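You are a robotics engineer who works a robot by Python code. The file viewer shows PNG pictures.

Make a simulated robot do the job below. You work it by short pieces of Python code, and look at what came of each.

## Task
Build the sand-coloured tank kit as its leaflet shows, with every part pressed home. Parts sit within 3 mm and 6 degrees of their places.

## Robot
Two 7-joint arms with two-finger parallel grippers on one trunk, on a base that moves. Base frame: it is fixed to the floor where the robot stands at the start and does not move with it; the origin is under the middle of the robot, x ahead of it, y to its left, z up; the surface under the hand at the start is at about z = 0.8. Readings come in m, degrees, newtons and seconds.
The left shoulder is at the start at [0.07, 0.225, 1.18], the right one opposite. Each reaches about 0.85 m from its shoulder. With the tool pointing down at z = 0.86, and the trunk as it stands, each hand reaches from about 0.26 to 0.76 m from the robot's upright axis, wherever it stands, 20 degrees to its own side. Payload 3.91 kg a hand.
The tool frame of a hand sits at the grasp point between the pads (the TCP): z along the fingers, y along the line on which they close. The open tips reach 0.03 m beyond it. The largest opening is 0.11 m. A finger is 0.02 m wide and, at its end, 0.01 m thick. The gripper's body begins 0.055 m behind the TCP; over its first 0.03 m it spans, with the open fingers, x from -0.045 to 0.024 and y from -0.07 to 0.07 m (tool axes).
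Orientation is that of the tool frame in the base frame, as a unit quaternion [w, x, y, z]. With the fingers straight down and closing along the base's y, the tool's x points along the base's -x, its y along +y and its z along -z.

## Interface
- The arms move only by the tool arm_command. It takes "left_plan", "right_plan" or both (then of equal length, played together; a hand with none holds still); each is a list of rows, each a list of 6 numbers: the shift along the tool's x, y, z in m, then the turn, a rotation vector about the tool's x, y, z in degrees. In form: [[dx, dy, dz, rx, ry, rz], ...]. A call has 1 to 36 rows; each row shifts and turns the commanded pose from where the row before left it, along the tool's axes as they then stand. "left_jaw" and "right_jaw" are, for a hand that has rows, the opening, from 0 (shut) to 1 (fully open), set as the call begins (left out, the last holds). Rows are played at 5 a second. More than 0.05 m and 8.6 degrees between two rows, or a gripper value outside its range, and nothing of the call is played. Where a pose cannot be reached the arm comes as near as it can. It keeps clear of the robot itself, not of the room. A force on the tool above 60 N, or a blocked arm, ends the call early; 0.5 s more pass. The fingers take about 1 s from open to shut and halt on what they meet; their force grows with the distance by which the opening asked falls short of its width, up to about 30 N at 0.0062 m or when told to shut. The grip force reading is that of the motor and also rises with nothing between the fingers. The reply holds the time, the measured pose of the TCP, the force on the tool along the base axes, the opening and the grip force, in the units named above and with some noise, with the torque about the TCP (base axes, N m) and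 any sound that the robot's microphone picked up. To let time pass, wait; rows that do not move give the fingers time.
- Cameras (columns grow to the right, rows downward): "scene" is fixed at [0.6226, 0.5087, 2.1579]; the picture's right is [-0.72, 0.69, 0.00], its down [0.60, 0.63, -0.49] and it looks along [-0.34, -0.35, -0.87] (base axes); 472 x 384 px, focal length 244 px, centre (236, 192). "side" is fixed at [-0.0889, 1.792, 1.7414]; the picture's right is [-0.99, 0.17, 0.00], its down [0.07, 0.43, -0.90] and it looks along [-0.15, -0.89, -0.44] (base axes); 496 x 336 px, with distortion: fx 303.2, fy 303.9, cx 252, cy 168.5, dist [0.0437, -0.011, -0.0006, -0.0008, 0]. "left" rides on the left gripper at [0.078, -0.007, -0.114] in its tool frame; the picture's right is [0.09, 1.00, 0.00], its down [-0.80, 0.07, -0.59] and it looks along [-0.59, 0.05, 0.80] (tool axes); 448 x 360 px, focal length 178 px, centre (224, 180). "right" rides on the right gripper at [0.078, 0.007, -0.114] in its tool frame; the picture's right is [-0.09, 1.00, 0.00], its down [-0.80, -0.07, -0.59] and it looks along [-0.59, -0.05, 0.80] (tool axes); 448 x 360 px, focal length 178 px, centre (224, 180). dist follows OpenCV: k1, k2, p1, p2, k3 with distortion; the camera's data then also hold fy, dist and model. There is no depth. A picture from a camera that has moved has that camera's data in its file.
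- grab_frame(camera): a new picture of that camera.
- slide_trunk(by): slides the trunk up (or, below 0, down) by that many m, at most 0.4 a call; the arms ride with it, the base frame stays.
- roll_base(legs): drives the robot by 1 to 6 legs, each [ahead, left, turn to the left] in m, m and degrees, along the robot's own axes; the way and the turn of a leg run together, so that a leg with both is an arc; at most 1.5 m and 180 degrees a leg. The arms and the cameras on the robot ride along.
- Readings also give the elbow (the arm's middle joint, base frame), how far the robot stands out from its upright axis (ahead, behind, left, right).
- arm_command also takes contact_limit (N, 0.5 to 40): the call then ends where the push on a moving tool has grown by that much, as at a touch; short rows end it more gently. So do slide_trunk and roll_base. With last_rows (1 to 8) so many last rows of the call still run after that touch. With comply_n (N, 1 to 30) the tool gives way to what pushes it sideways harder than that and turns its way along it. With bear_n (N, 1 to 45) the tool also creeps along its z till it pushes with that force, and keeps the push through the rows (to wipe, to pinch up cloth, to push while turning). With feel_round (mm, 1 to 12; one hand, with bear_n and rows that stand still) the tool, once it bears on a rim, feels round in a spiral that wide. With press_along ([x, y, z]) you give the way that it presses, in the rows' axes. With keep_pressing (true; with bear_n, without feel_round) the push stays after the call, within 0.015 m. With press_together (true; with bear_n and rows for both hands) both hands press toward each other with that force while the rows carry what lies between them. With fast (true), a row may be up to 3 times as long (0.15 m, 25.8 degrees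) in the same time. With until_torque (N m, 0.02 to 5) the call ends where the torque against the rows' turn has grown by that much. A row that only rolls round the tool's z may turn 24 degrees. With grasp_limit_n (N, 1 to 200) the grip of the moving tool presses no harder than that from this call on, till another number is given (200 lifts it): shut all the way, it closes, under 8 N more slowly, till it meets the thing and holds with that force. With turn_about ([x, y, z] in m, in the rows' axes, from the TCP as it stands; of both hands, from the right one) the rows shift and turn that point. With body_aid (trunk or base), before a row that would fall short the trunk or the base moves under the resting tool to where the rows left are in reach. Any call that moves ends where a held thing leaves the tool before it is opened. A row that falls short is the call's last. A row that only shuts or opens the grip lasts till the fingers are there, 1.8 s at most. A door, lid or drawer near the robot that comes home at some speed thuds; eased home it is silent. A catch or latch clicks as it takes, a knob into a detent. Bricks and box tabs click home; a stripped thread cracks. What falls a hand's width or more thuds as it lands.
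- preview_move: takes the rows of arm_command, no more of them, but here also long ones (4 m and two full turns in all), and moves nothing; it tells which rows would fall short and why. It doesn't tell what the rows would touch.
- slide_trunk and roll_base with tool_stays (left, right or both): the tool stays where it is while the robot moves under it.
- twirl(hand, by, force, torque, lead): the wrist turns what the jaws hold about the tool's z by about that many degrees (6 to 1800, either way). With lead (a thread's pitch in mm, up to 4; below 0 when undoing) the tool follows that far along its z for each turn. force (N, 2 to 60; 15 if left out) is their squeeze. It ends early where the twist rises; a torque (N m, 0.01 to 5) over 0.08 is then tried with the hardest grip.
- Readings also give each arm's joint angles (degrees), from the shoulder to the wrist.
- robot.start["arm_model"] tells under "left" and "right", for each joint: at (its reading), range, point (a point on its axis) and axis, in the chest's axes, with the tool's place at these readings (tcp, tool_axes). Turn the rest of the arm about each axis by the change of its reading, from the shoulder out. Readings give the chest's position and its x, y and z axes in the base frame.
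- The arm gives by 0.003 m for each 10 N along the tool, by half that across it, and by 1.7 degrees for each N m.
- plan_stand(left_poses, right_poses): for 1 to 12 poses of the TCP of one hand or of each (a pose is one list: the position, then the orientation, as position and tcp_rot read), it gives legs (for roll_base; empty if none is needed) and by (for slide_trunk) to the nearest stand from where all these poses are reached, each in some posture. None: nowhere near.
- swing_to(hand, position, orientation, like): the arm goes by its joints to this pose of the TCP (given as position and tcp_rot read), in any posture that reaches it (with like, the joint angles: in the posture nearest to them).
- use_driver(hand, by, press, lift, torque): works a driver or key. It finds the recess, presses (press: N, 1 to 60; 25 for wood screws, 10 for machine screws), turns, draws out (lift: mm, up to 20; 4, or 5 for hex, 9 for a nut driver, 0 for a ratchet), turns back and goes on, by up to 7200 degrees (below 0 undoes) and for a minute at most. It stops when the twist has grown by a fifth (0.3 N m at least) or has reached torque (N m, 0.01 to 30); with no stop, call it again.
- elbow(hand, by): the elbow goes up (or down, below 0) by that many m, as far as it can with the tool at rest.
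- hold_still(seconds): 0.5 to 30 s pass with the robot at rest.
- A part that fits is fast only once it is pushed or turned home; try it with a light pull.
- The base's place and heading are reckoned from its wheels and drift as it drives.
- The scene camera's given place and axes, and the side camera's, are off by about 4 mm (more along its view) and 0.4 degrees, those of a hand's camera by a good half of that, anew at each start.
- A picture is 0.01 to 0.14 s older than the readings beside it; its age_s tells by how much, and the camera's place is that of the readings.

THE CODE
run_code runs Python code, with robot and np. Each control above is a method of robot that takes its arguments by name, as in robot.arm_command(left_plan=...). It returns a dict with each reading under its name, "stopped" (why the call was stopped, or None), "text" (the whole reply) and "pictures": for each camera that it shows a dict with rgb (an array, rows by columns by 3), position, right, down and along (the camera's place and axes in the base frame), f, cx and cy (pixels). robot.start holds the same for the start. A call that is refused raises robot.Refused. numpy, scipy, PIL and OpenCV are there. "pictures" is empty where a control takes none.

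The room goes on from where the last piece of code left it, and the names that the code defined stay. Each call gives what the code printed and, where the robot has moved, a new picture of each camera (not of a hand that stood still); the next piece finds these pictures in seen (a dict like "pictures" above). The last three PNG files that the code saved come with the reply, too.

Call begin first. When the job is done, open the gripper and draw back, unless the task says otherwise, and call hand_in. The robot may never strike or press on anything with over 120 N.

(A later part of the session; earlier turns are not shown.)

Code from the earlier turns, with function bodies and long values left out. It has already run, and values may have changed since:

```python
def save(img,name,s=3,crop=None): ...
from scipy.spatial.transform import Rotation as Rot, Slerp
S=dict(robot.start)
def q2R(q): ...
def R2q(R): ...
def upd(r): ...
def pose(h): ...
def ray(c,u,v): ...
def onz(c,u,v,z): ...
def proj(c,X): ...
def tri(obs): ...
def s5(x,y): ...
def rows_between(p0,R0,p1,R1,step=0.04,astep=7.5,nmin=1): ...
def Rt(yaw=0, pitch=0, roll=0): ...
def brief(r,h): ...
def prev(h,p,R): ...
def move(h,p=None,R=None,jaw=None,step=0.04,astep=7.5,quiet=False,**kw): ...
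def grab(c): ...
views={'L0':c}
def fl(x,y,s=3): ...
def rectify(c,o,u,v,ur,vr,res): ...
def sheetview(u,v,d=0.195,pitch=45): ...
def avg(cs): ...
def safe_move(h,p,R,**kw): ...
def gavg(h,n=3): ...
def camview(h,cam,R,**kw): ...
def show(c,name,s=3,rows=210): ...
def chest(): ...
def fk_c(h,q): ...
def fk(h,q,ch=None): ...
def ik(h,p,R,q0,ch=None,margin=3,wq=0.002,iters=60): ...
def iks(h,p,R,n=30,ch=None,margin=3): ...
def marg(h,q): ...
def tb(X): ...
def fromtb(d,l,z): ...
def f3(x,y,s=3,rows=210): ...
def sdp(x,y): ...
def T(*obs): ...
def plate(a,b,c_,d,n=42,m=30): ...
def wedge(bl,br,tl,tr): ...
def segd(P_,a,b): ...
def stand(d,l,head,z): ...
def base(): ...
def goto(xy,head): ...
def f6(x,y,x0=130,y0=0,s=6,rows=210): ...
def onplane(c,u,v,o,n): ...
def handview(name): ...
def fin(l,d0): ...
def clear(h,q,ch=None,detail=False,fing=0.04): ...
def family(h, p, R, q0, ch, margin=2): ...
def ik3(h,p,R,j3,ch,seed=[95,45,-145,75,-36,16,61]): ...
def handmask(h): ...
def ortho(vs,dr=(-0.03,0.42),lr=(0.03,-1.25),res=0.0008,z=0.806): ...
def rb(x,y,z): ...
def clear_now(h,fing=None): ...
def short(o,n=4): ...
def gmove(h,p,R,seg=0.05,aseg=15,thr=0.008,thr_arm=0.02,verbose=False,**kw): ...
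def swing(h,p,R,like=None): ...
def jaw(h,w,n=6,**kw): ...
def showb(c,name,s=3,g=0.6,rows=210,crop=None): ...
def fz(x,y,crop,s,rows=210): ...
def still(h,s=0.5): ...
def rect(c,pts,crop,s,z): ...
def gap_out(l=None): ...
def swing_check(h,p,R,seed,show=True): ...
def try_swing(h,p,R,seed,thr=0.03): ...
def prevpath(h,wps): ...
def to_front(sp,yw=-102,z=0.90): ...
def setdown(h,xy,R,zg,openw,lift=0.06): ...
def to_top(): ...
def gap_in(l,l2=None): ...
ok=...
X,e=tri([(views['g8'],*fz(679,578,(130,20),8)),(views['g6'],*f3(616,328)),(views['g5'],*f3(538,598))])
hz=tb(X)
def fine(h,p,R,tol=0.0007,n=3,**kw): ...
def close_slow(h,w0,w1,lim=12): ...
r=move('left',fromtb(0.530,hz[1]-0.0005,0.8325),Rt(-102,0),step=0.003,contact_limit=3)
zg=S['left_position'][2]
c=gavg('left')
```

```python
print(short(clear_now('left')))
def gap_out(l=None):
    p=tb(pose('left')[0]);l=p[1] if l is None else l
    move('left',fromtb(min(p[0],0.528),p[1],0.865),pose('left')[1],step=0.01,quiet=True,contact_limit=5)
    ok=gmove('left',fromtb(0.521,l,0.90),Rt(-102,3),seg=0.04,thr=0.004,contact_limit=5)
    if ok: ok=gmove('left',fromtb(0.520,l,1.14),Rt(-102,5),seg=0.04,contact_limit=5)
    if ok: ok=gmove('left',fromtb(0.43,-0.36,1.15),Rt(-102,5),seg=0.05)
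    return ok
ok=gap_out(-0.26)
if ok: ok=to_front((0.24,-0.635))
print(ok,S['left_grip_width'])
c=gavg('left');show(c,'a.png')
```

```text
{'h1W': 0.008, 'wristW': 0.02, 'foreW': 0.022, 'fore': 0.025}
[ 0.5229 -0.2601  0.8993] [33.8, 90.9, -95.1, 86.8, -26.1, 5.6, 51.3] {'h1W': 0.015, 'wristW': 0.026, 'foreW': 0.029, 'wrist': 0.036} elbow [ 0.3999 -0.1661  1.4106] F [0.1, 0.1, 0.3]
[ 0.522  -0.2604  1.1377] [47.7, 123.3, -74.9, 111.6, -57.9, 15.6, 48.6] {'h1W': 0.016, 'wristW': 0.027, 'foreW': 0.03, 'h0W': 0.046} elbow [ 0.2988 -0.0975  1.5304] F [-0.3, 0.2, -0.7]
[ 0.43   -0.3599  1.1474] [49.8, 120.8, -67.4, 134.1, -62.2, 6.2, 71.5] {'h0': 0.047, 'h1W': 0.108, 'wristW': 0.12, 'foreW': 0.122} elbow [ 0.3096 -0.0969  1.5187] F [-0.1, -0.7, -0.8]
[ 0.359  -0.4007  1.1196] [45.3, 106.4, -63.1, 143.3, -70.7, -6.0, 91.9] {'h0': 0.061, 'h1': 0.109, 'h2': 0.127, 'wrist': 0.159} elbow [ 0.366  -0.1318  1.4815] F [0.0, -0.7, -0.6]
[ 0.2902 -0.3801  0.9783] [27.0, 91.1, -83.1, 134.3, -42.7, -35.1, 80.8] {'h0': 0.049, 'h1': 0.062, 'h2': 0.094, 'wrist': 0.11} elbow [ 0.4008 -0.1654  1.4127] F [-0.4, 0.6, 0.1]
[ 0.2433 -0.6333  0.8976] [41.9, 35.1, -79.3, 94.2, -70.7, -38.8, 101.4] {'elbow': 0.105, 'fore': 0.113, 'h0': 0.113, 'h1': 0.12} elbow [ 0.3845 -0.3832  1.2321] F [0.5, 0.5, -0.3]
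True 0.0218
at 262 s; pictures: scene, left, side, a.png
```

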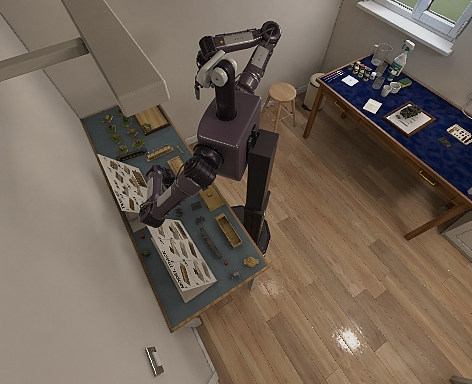

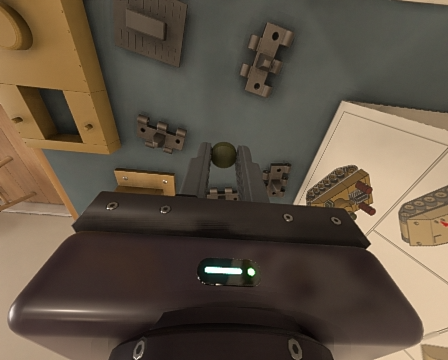

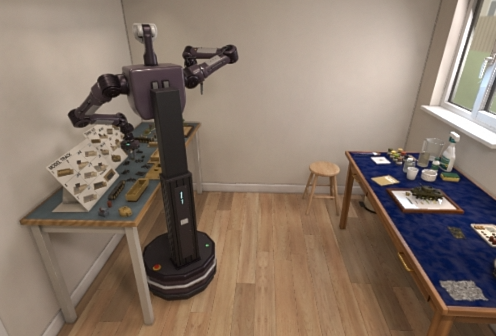

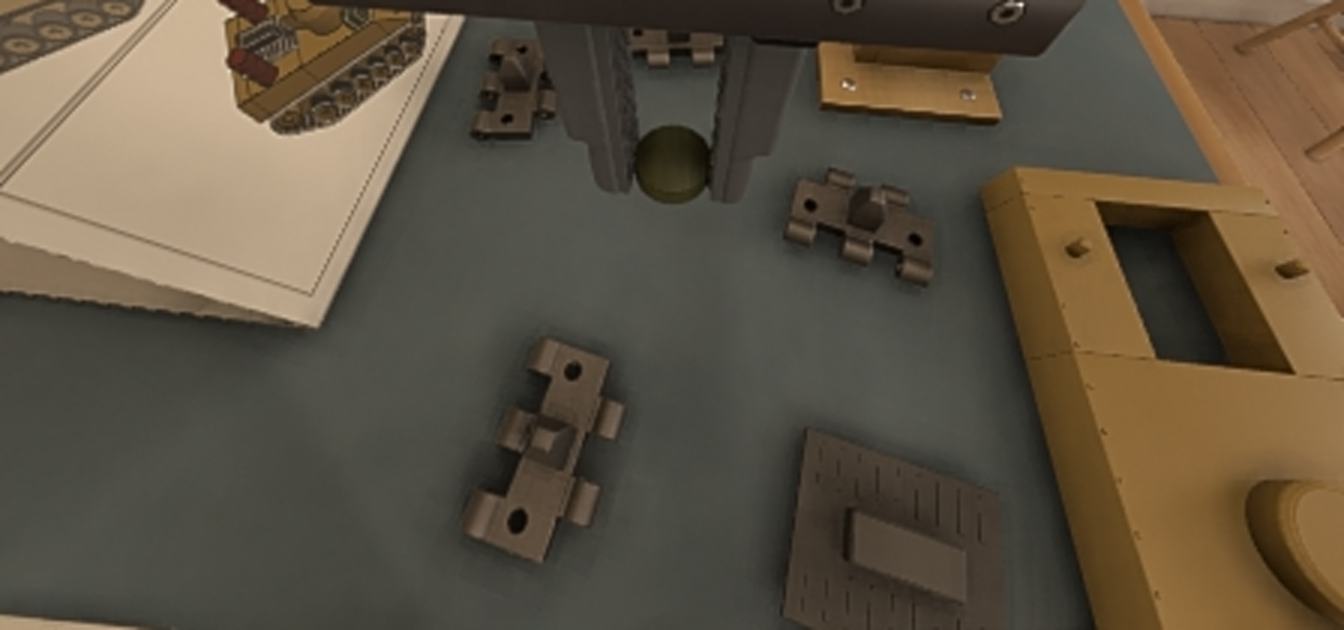

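```python
p0,R0=pose('left')
def rel(h): return (R0.T@(pose(h)[0]-p0)*1000).round(1)
for lab,rows in [('0',[[0]*6]),('0',[[0]*6]),('0x5',[[0]*6]*5),('0x5',[[0]*6]*5)]+[('+1x',[[0.001,0,0,0,0,0]])]*5+[('-1x',[[-0.001,0,0,0,0,0]])]*5+[('+1z',[[0,0,0.001,0,0,0]])]*4+[('-1z',[[0,0,-0.001,0,0,0]])]*4+[('0',[[0]*6])]*2:
    r=upd(robot.arm_command(left_plan=rows));print(lab,rel('left'),r['time_s'])
for i in range(3):
    upd(robot.hold_still(seconds=0.5));print('hold',rel('left'))
```

```text
0 [-1.   0.   0.3] 262.5
0 [-0.8 -0.   0.3] 262.8
0x5 [-0.9  0.1  0.3] 263.9
0x5 [-0.9 -0.   0.3] 265.0
+1x [ 0.3 -0.9 -0.6] 265.4
+1x [ 1.1 -0.5  0. ] 266.1
+1x [ 3.3 -0.8 -0.6] 266.8
+1x [ 3.  -0.8  1. ] 267.3
+1x [ 2.6 -1.5 -1.1] 268.0
-1x [ 1.9 -1.7  0.1] 268.4
-1x [ 1.2 -0.   1.4] 269.1
-1x [ 0.5 -1.  -0.4] 269.5
-1x [ 0.4 -1.  -0.4] 269.8
-1x [-1.6  0.7 -0. ] 270.5
+1z [-0.6 -1.2  0.3] 271.3
+1z [-1.2 -0.5  2.4] 271.9
+1z [-1.2 -1.   2.9] 272.2
+1z [-1.9  0.1  3.6] 272.7
-1z [-1.8 -1.8  3.9] 273.2
-1z [-0.8 -0.3  2.3] 273.7
-1z [-1.1 -1.6  1.3] 274.2
-1z [-0.7 -0.1  2. ] 274.7
0 [-0.7 -0.   1.9] 275.0
0 [-0.7 -0.   2. ] 275.3
hold [-0.7 -0.1  2. ]
hold [-0.7 -0.2  2. ]
hold [-0.7 -0.1  2. ]
at 277 s; pictures: scene, side
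```

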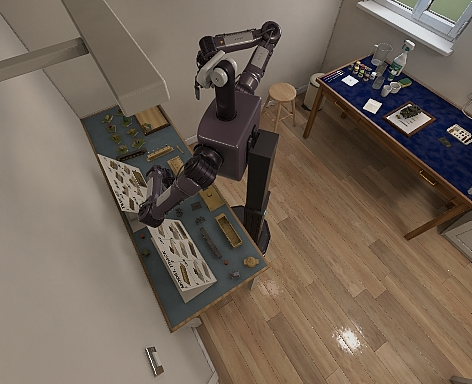

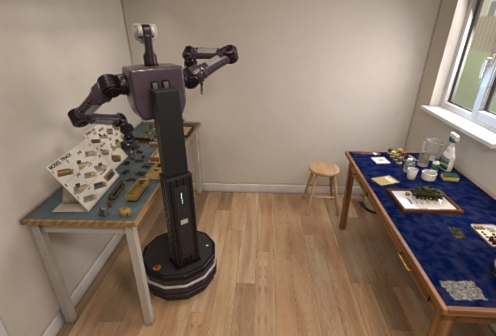

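```python
setdown('left',(0.245,-0.635),Rt(-102,0),zg,0.045)
c=gavg('left');show(c,'a.png')
ok=to_top()
for pit in (5,10,14):
    q,e=ik('left',fromtb(0.523,-0.536,0.84),Rt(-102,pit),[40,50,-90,70,-30,0,80]);print(pit,q.round(0),round(e,4),short(clear('left',q,None,'all',0.04)))
print(prevpath('left',[(fromtb(0.52,-0.40,1.13),Rt(-102,5)),(fromtb(0.522,-0.42,0.90),Rt(-102,3)),(fromtb(0.523,-0.50,0.88),Rt(-102,10)),(fromtb(0.523,-0.53,0.838),Rt(-102,10))]))
```

```text
left t 281.4 p [0.3939, -0.2544, 0.8335] F [-0.2, 0.7, 2.3] M [-0.01, -0.02, -0.02] w 0.0218 gf 10.9 j [39.4, 31.3, -84.1, 82.6, -58.1, -37.9, 90.8] | stopped: stopped in row 15 (left hand): the force on the tool changed by as much as was asked; the commanded pose now lies on the row's line, as far along as the tool got
   >> left joints allow a turn about the tool's z of: [300.0, -230.0]
   >> stopped in row 15 (left hand): the force on the tool changed by as much as was asked; the commanded pose now lies on the row's line, as far along as the tool got
   err mm [0.3564 1.6747 3.7   ] deg [-0.09 -0.07 -0.09]
set at [ 0.245  -0.6333  0.8335] expected z 0.8348
left t 283.0 p [0.3941, -0.2546, 0.8335] F [-0.4, -0.2, -0.3] M [-0.07, -0.01, 0.01] w 0.0447 gf 0.0 j [39.4, 31.2, -84.0, 82.5, -58.2, -37.9, 90.8] | stopped: None
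   >> left joints allow a turn about the tool's z of: [300.0, -230.0]
[ 0.2882 -0.376   0.9805] [25.6, 92.9, -81.5, 135.7, -42.4, -33.9, 80.8] {'h0': 0.042, 'h1': 0.065, 'h2': 0.096, 'wrist': 0.113} elbow [ 0.3957 -0.1647  1.4154] F [-0.2, -0.4, 1.1]
[ 0.3601 -0.4002  1.1191] [44.1, 107.7, -60.4, 144.0, -70.9, -4.2, 92.3] {'h0': 0.05, 'h1': 0.108, 'h2': 0.126, 'wrist': 0.158} elbow [ 0.364  -0.1297  1.4778] F [-0.5, 0.5, -0.8]
[ 0.4317 -0.3621  1.1487] [49.6, 120.7, -65.2, 133.9, -63.8, 8.0, 72.5] {'h0': 0.048, 'h1W': 0.106, 'wristW': 0.117, 'foreW': 0.119} elbow [ 0.3068 -0.0986  1.5169] F [-0.6, 0.4, 0.4]
5 [ 53.  53. -97.  64. -43.  -2.  64.] 0.0 {'h1W': 0.015, 'fore': 0.016, 'wristW': 0.026, 'foreW': 0.028}
10 [ 50.  56. -96.  67. -37.  -1.  62.] 0.0 {'h1W': 0.015, 'fore': 0.016, 'wristW': 0.026, 'foreW': 0.028}
14 [ 48.  58. -95.  68. -32.   1.  62.] 0.0 {'h1W': 0.015, 'fore': 0.015, 'wristW': 0.026, 'foreW': 0.028}
every row is in reach
at 294 s; pictures: scene, left, side, a.png
```

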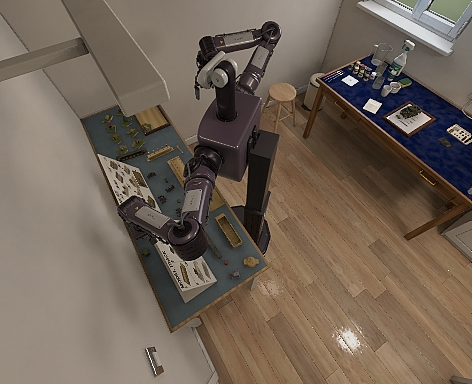

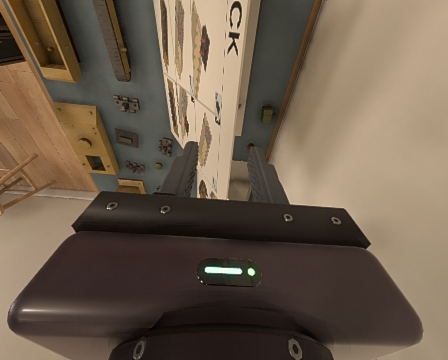

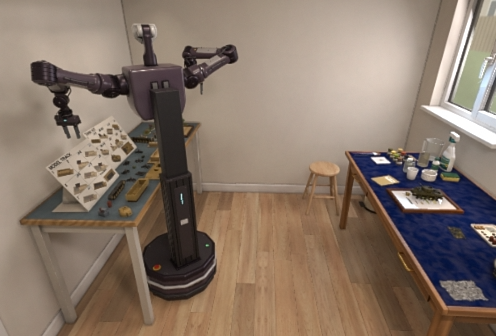

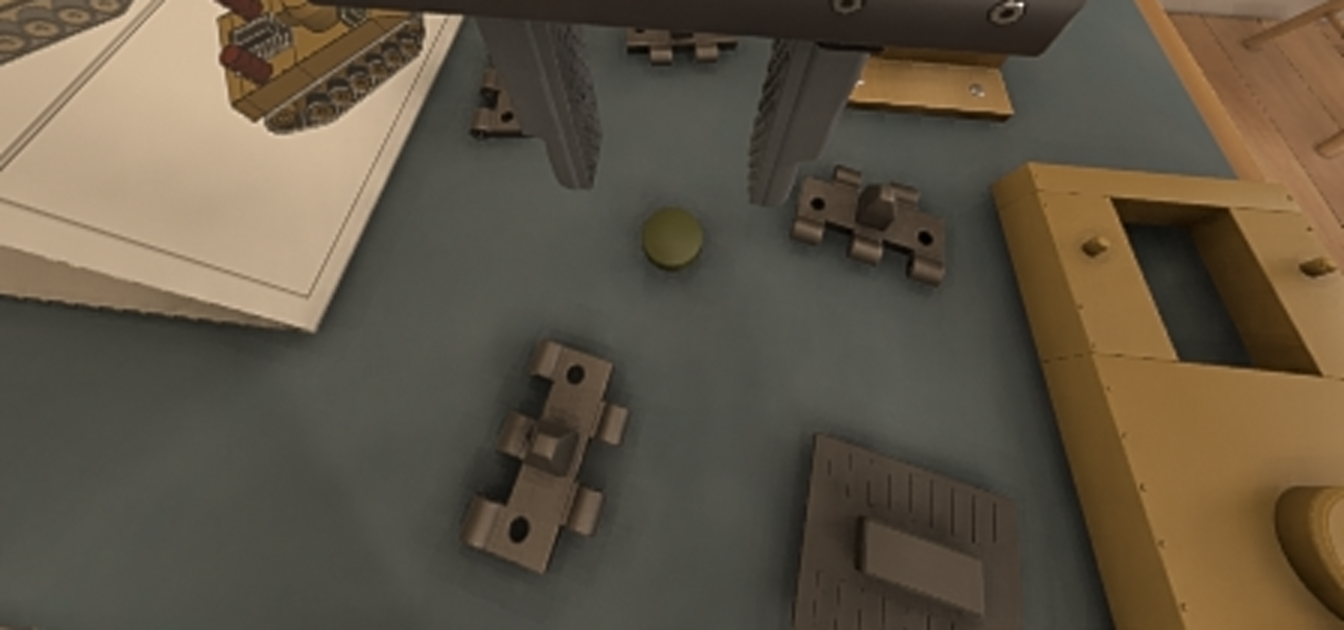

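```python
ok=gap_in(-0.40,-0.42)
views['g10']=c=gavg('left');showb(c,'a.png',8,crop=(130,20,300,150))
if ok: ok=gmove('left',fromtb(0.526,-0.485,0.885),Rt(-102,6),seg=0.03,thr=0.006,contact_limit=4)
views['g11']=c=gavg('left');showb(c,'b.png',8,crop=(130,20,300,150))
```

```text
[ 0.5177 -0.4005  1.1353] [44.7, 104.3, -56.7, 113.6, -71.0, 6.8, 66.8] {'h1W': 0.02, 'wristW': 0.032, 'foreW': 0.034, 'h0W': 0.039} elbow [ 0.3703 -0.1364  1.4674] F [-0.3, -0.2, -0.2]
[ 0.5222 -0.4208  0.9006] [30.0, 76.0, -69.0, 85.6, -48.4, -7.5, 56.5] {'h1W': 0.016, 'h0': 0.025, 'wristW': 0.027, 'foreW': 0.029} elbow [ 0.414  -0.2044  1.346 ] F [-0.1, 0.3, 0.4]
[ 0.5246 -0.4848  0.8852] [36.0, 67.1, -71.3, 79.2, -49.2, -9.3, 56.9] {'h1W': 0.014, 'wristW': 0.025, 'foreW': 0.028, 'fore': 0.03} elbow [ 0.4207 -0.2452  1.3159] F [-0.5, -0.5, 0.0]
at 313 s; pictures: scene, left, side, a.png, b.png
```

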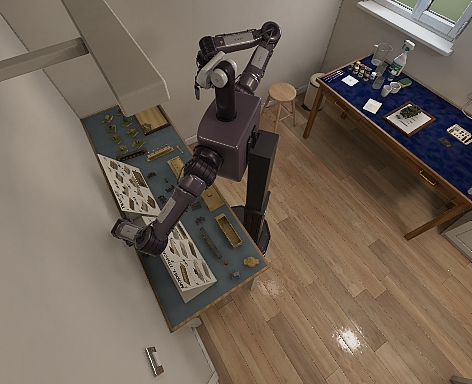

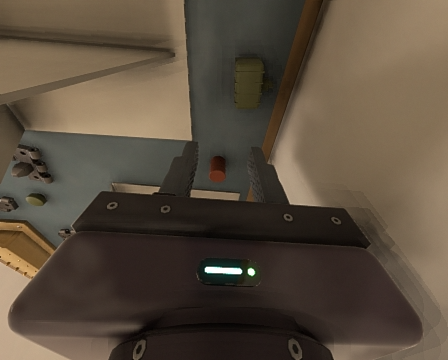

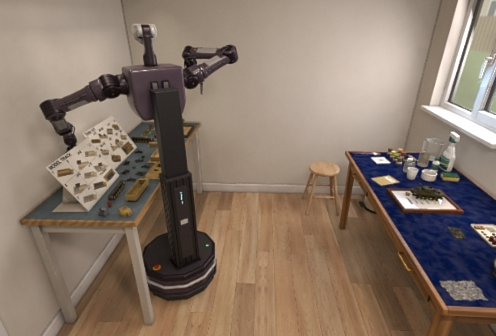

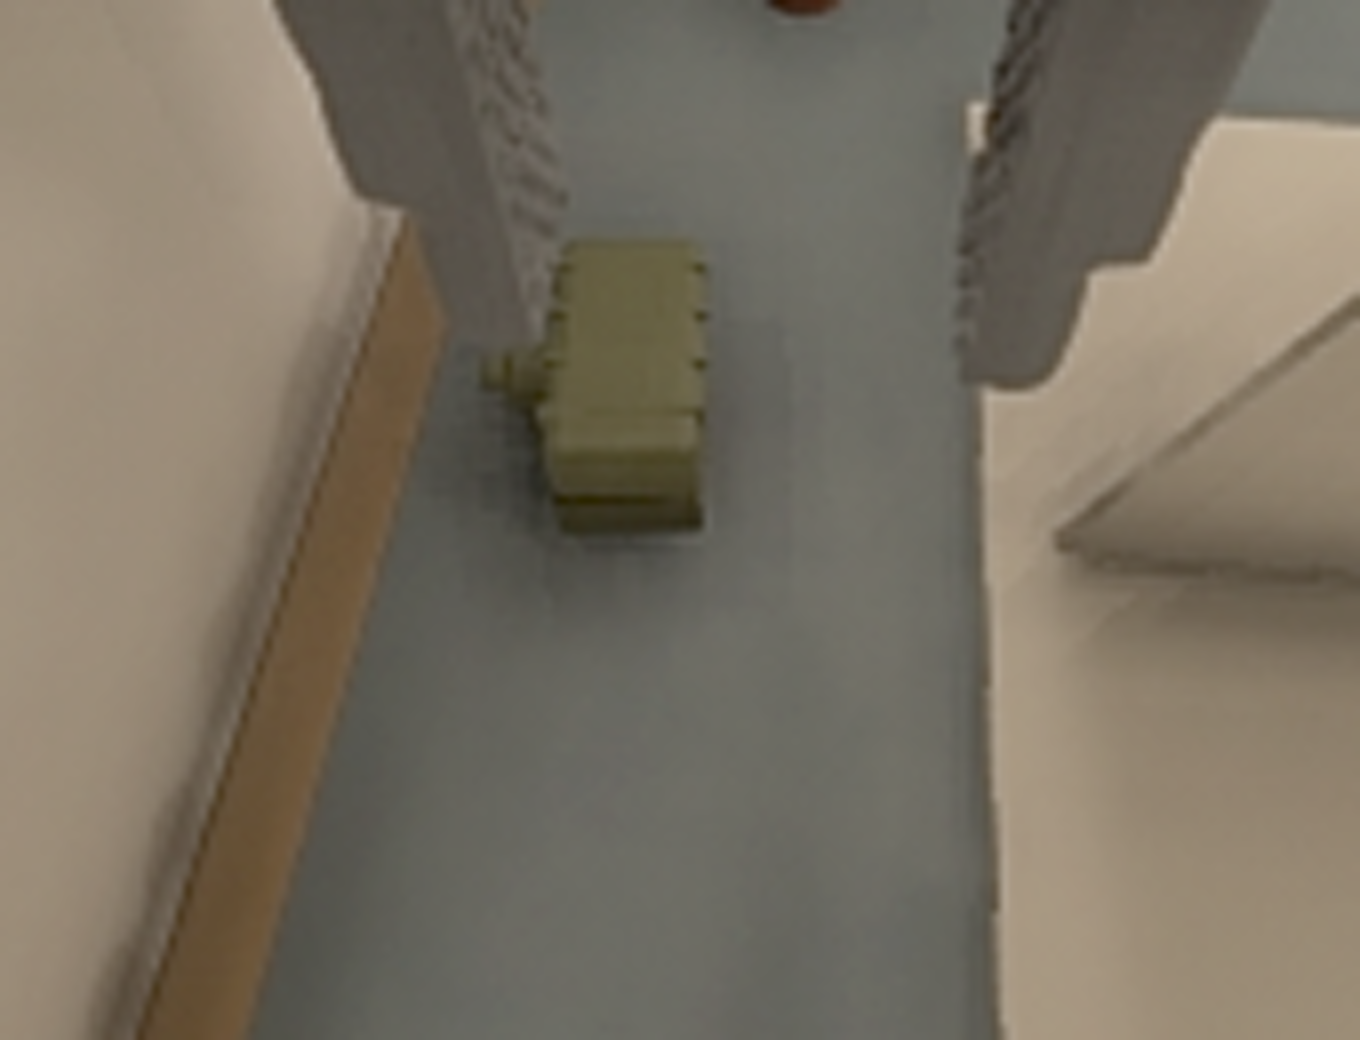

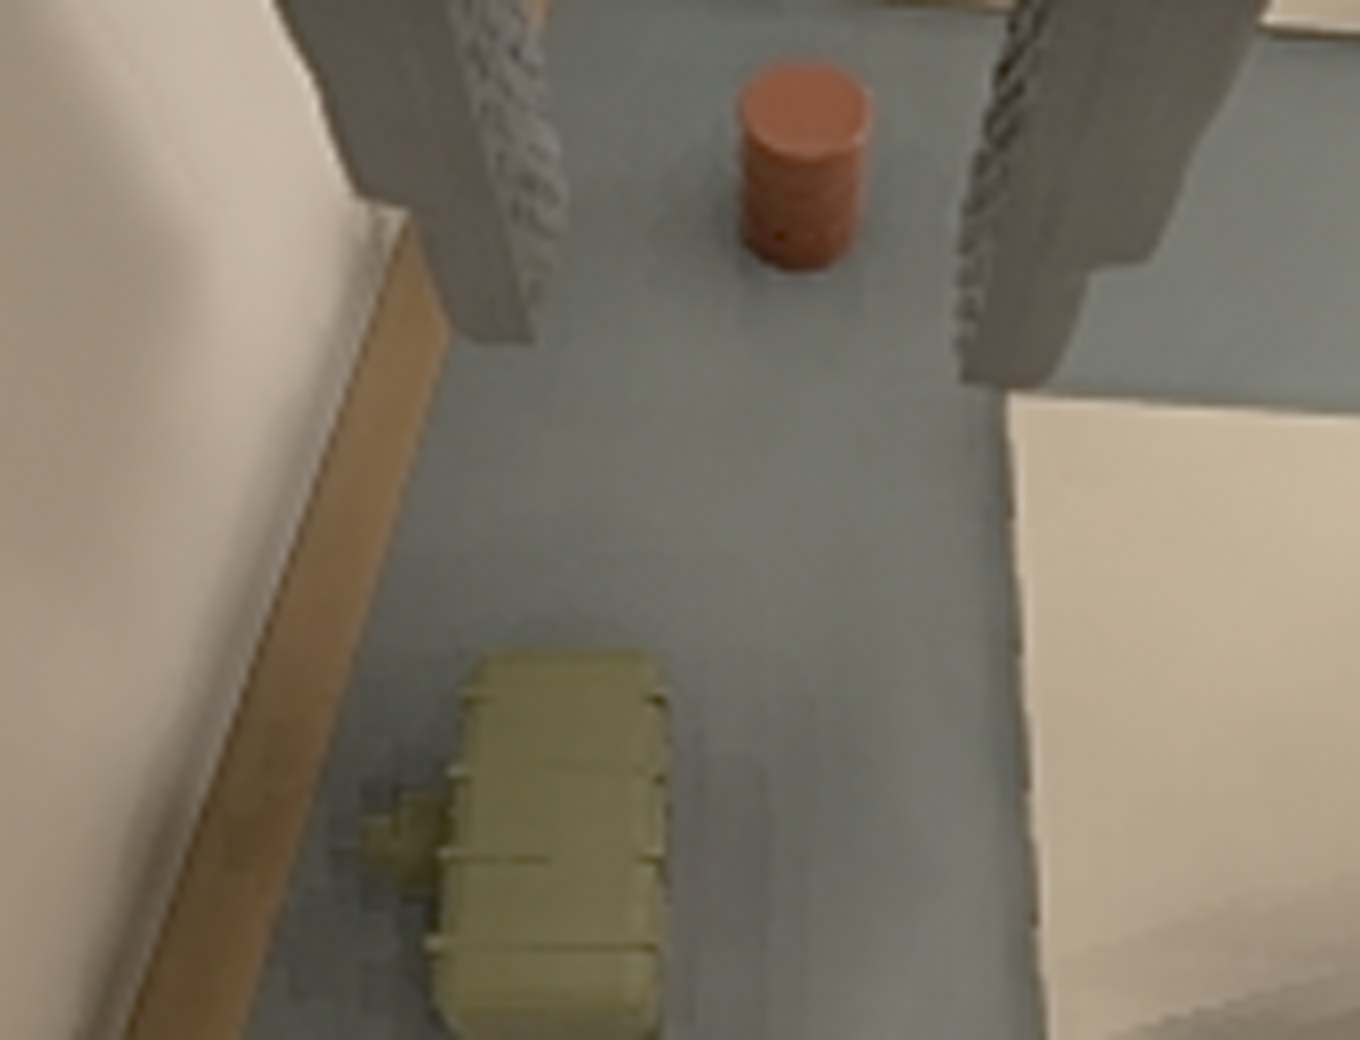

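```python
X,e=tri([(views['g11'],*fz(806,108,(130,20),8)),(views['g1'],*f3(664,206))]);print(tb(X),e)
for z in (0.830,0.834): print(z,tb(onz(views['g11'],*fz(806,108,(130,20),8),z)),np.linalg.norm(onz(views['g11'],*fz(740,108,(130,20),8),z)-onz(views['g11'],*fz(872,108,(130,20),8),z)))
print('bottom front',tb(onz(views['g11'],*fz(802,270,(130,20),8),0.797)))
print('gear top',T((views['g11'],*fz(553,855,(130,20),8)),(views['g10'],*fz(625,364,(130,20),8))),T((views['g11'],*fz(545,946,(130,20),8)),(views['g10'],*fz(623,411,(130,20),8))))
print('shaft tip',T((views['g11'],*fz(360,848,(130,20),8)),(views['g10'],*fz(482,375,(130,20),8))))
dr=tb(X)
ok=gmove('left',fromtb(dr[0]+0.002,dr[1]+0.005,0.875),Rt(-102,6),seg=0.03,thr=0.006,contact_limit=4)
views['g12']=c=gavg('left');showb(c,'a.png',8,crop=(130,0,300,130))
```

```text
[ 0.5218 -0.5363  0.8323] [0.0005, 0.0005]
0.83 [ 0.5224 -0.5384  0.83  ] 0.020016103642224156
0.834 [ 0.5222 -0.5349  0.834 ] 0.019523096163351596
bottom front [ 0.5216 -0.5317  0.797 ]
gear top (array([ 0.7253, -0.1223,  0.8239]), array([ 0.5417, -0.4352,  0.8239]), [0.0005, 0.0005]) (array([ 0.726 , -0.1133,  0.8272]), array([ 0.5405, -0.4261,  0.8272]), [0.0006, 0.0006])
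shaft tip (array([ 0.7474, -0.1275,  0.8157]), array([ 0.5644, -0.4356,  0.8157]), [0.0008, 0.0008])
[ 0.5246 -0.5312  0.8751] [39.3, 59.4, -71.0, 72.5, -52.0, -11.1, 56.2] {'h1W': 0.013, 'wristW': 0.025, 'fore': 0.026, 'foreW': 0.027} elbow [ 0.422  -0.2771  1.2951] F [0.3, -0.3, -0.1]
at 315 s; pictures: scene, left, side, a.png
```

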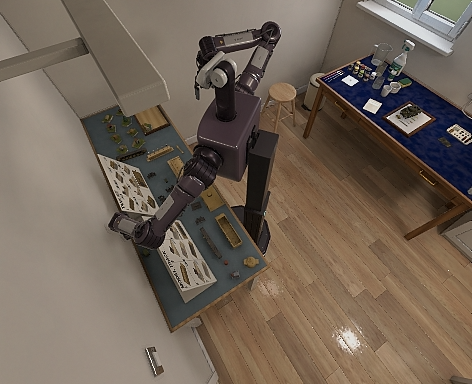

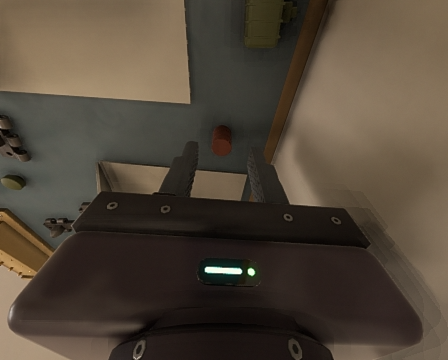

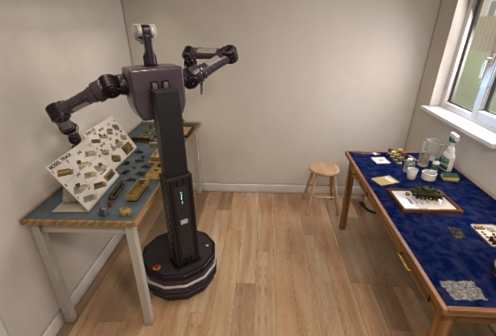

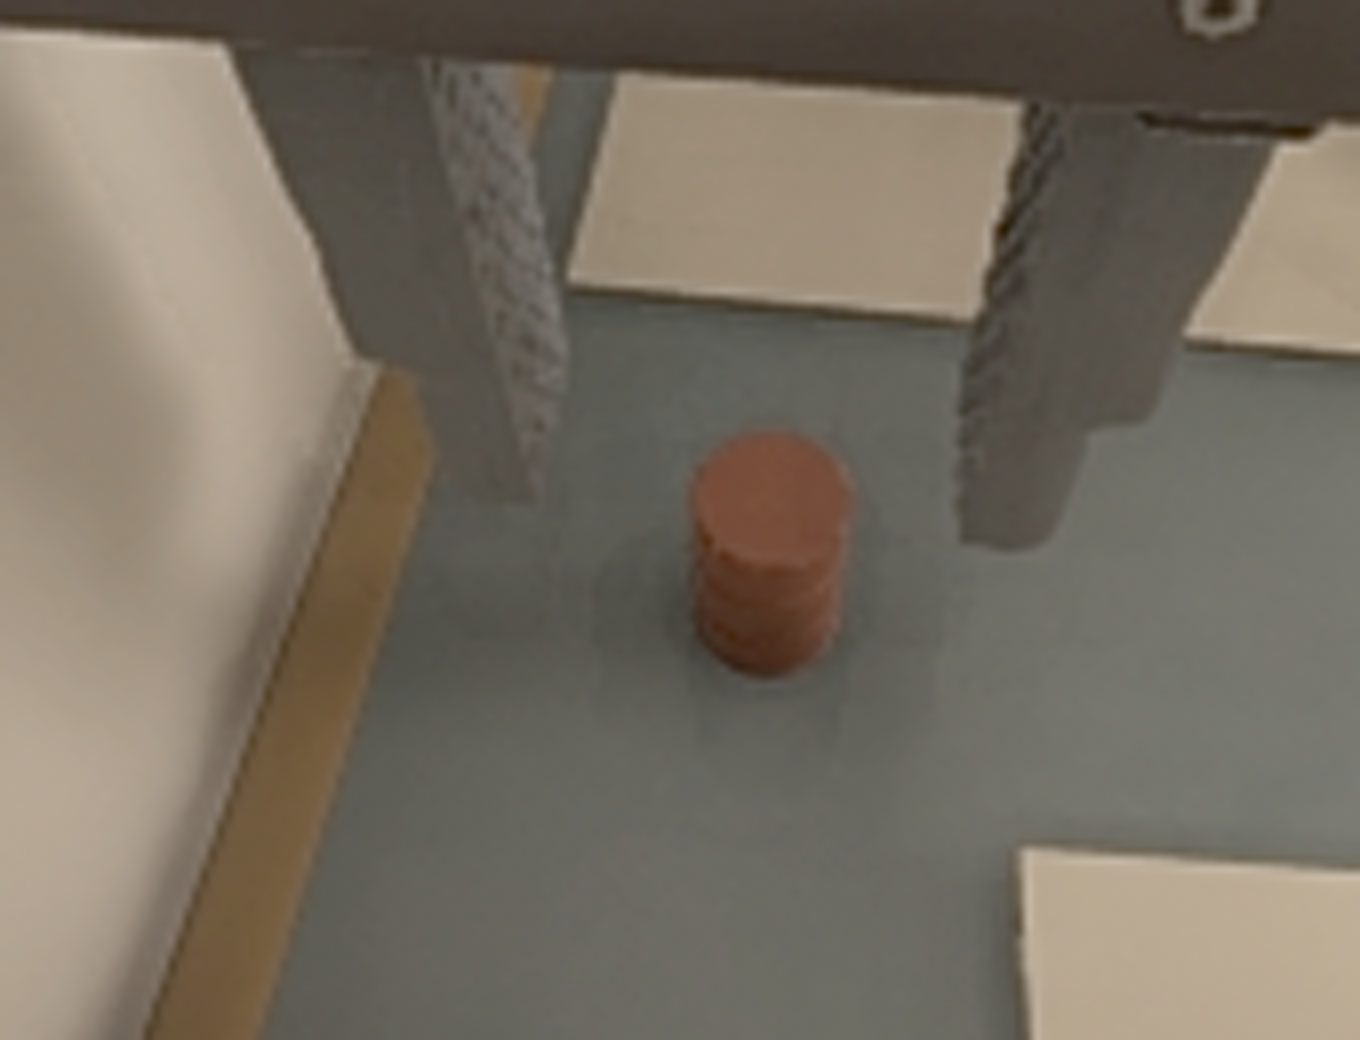

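```python
ok=gmove('left',fromtb(0.523,-0.535,0.84),Rt(-102,6),seg=0.02,thr=0.006,contact_limit=3,step=0.004)
if ok:
    close_slow('left',0.034,0.024)
    zg=S['left_position'][2];Rg=pose('left')[1]
    c=gavg('left');showb(c,'a.png',8,crop=(130,0,300,130))
    if S['left_grip_width']>0.015:
        move('left',fromtb(0.524,-0.533,0.885),Rt(-102,6),step=0.01,quiet=True,contact_limit=5)
        ok=gmove('left',fromtb(0.522,-0.42,0.905),Rt(-102,4),seg=0.04,contact_limit=5)
        if ok: ok=gmove('left',fromtb(0.520,-0.40,1.15),Rt(-102,5),seg=0.04,contact_limit=5)
        if ok: ok=gmove('left',fromtb(0.43,-0.36,1.16),Rt(-102,5),seg=0.05)
        if ok: ok=to_front((0.05,-0.73),z=0.91)
        print(ok,S['left_grip_width'])
        c=gavg('left');show(c,'b.png')
```

```text
[ 0.5233 -0.5344  0.8401] [38.0, 54.2, -72.1, 64.7, -48.5, -10.1, 53.0] {'fore': 0.011, 'h1W': 0.015, 'wristW': 0.026, 'foreW': 0.028} elbow [ 0.4149 -0.2967  1.2697] F [-0.4, -1.6, -0.1]
left t 322.6 p [0.6866, -0.216, 0.8401] F [-0.1, -0.4, 0.3] M [0.01, -0.01, -0.04] w 0.018 gf 10.0 j [38.3, 53.9, -72.1, 64.2, -49.1, -9.9, 52.9] | stopped: None
   >> left joints allow a turn about the tool's z of: [260.0, -360.0]
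[ 0.5212 -0.4195  0.9051] [30.1, 77.6, -69.6, 87.4, -47.1, -6.7, 56.6] {'h1W': 0.017, 'wristW': 0.028, 'foreW': 0.03, 'h1': 0.031} elbow [ 0.4154 -0.2027  1.3509] F [0.9, -0.1, 0.8]
[ 0.5194 -0.4001  1.1495] [44.4, 104.5, -53.2, 113.4, -74.2, 8.2, 66.5] {'h1W': 0.019, 'wristW': 0.03, 'foreW': 0.032, 'h0W': 0.05} elbow [ 0.3725 -0.1363  1.4709] F [0.5, -0.4, 0.4]
[ 0.4307 -0.3622  1.1583] [51.4, 121.4, -65.0, 134.6, -65.3, 8.8, 72.4] {'h0': 0.057, 'h1W': 0.107, 'wristW': 0.118, 'foreW': 0.12} elbow [ 0.3069 -0.0952  1.5184] F [1.1, 0.3, -0.7]
[ 0.3608 -0.3991  1.12  ] [46.0, 107.1, -62.4, 143.6, -71.6, -4.7, 91.8] {'h0': 0.062, 'h1': 0.108, 'h2': 0.127, 'wrist': 0.158} elbow [ 0.3632 -0.1288  1.4765] F [-0.3, -0.3, 0.5]
[ 0.2911 -0.3808  0.9774] [27.4, 91.8, -83.1, 135.0, -42.8, -34.5, 80.9] {'h0': 0.05, 'h1': 0.06, 'h2': 0.092, 'wrist': 0.109} elbow [ 0.3999 -0.1617  1.4138] F [0.6, 0.6, -0.5]
[ 0.0519 -0.7287  0.9122] [56.8, -3.3, -101.2, 75.7, -72.3, -30.0, 130.6] {'elbow': 0.192, 'upper': 0.207, 'fore': 0.214, 'elbowW': 0.253} elbow [ 0.2733 -0.559   1.2526] F [-1.0, -0.2, 0.7]
True 0.0181
at 359 s; pictures: scene, left, side, a.png, b.png
```

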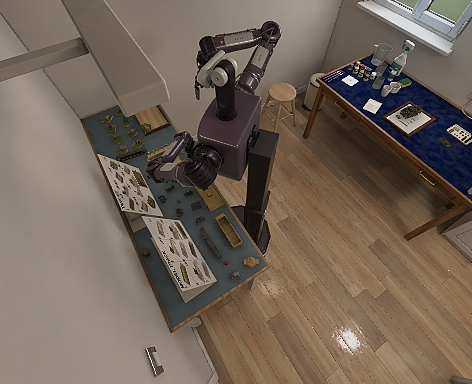

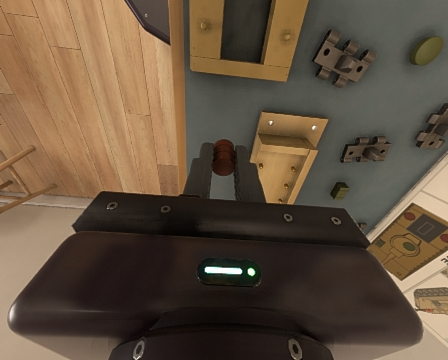

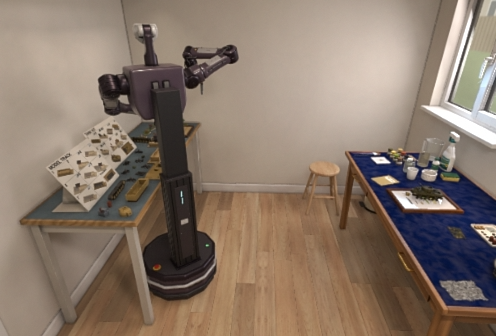

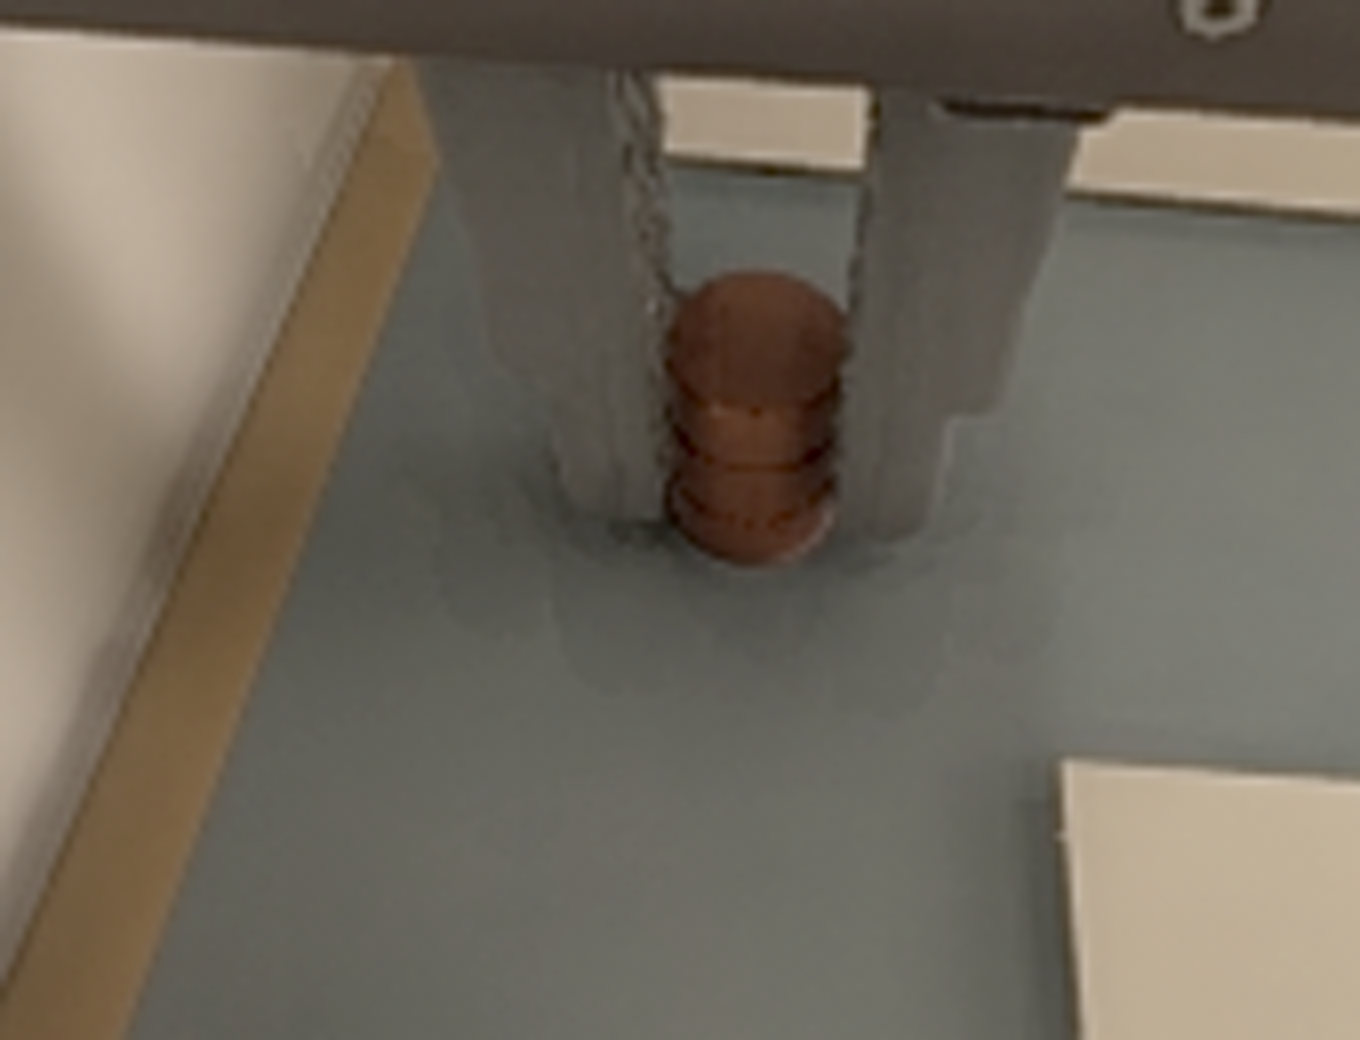

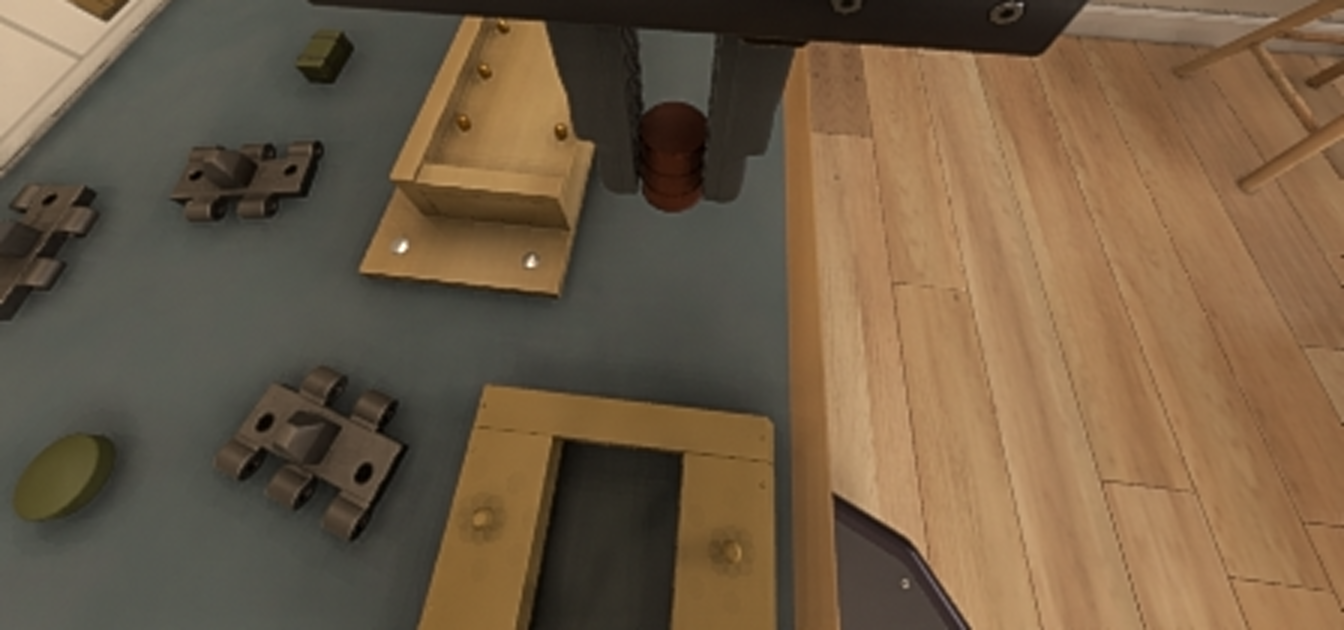

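```python
print(prev('left',fromtb(0.054,-0.755,0.835),Rt(-102,6))['text'])
gmove('left',fromtb(0.054,-0.755,0.89),Rt(-102,6))
setdown('left',(0.054,-0.755),Rt(-102,6),zg,0.04,lift=0.075)
c=gavg('left');show(c,'a.png')
ok=to_top()
if ok: ok=gap_in(-0.40,-0.43)
if ok:
    ok=gmove('left',fromtb(0.528,-0.462,0.875),Rt(-102,0),seg=0.03,thr=0.005,contact_limit=4,jaw=0.085/0.11)
    views['g13']=c=gavg('left');showb(c,'b.png',8,crop=(130,20,300,150))
```

```text
every row is in reach
[ 0.053  -0.7547  0.8879] [55.8, -3.3, -103.8, 72.1, -62.1, -32.4, 123.7] {'elbow': 0.19, 'upper': 0.205, 'fore': 0.212, 'elbowW': 0.257} elbow [ 0.2735 -0.5577  1.2479] F [-0.5, 0.1, -1.3]
left t 363.5 p [0.1814, -0.3341, 0.8393] F [0.0, -0.1, -0.1] M [0.0, 0.0, 0.01] w 0.0181 gf 10.0 j [52.1, -6.1, -108.3, 62.6, -53.7, -30.2, 117.7] | stopped: stopped in row 13 (left hand): the force on the tool changed by as much as was asked; the commanded pose now lies on the row's line, as far along as the tool got
   >> left joints allow a turn about the tool's z of: [100.0, -160.0]
   >> stopped in row 13 (left hand): the force on the tool changed by as much as was asked; the commanded pose now lies on the row's line, as far along as the tool got
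   err mm [-0.3589 -0.3835  4.2   ] deg [-0.03  0.04  0.21]
set at [ 0.0537 -0.7554  0.8393] expected z 0.8401
left t 365.7 p [0.1823, -0.3336, 0.8405] F [0.5, -0.6, -1.0] M [0.0, -0.02, 0.01] w 0.04 gf 0.0 j [52.1, -6.0, -108.3, 62.6, -53.8, -30.2, 117.6] | stopped: None
   >> left joints allow a turn about the tool's z of: [100.0, -170.0]
[ 0.2915 -0.3778  0.9775] [59.0, 92.4, -114.2, 135.0, -43.8, -34.6, 80.3] {'h0': 0.04, 'h1': 0.06, 'h2': 0.092, 'wrist': 0.109} elbow [ 0.395  -0.1608  1.4101] F [0.2, -0.6, 0.5]
[ 0.3614 -0.3996  1.1204] [82.5, 104.6, -94.4, 142.4, -81.5, -7.8, 90.3] {'h0': 0.052, 'h1': 0.109, 'h2': 0.126, 'wrist': 0.158} elbow [ 0.357  -0.1191  1.4272] F [0.4, -0.2, 0.5]
[ 0.4311 -0.3597  1.1493] [65.9, 118.4, -76.2, 133.5, -72.0, 4.4, 69.7] {'h0': 0.048, 'h1W': 0.107, 'wristW': 0.119, 'foreW': 0.121} elbow [ 0.305  -0.0853  1.4806] F [0.2, 0.2, 0.3]
[ 0.5201 -0.4005  1.1335] [60.3, 101.9, -70.4, 112.1, -74.2, 4.4, 64.7] {'h1W': 0.017, 'wristW': 0.028, 'foreW': 0.03, 'h0W': 0.039} elbow [ 0.3711 -0.134   1.4519] F [0.4, 0.9, 0.1]
[ 0.5219 -0.4334  0.8993] [41.9, 74.5, -83.4, 84.6, -45.9, -6.3, 58.9] {'h1W': 0.016, 'h0': 0.027, 'wristW': 0.027, 'foreW': 0.03} elbow [ 0.4245 -0.221   1.3526] F [0.0, 0.0, -0.3]
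[ 0.5286 -0.4641  0.8748] [44.0, 64.4, -83.4, 74.4, -50.7, -8.8, 58.8] {'h0W': 0.008, 'h1W': 0.01, 'wristW': 0.021, 'foreW': 0.023} elbow [ 0.4276 -0.2638  1.3221] F [-0.6, 0.6, 1.1]
at 397 s; pictures: scene, left, side, a.png, b.png
```

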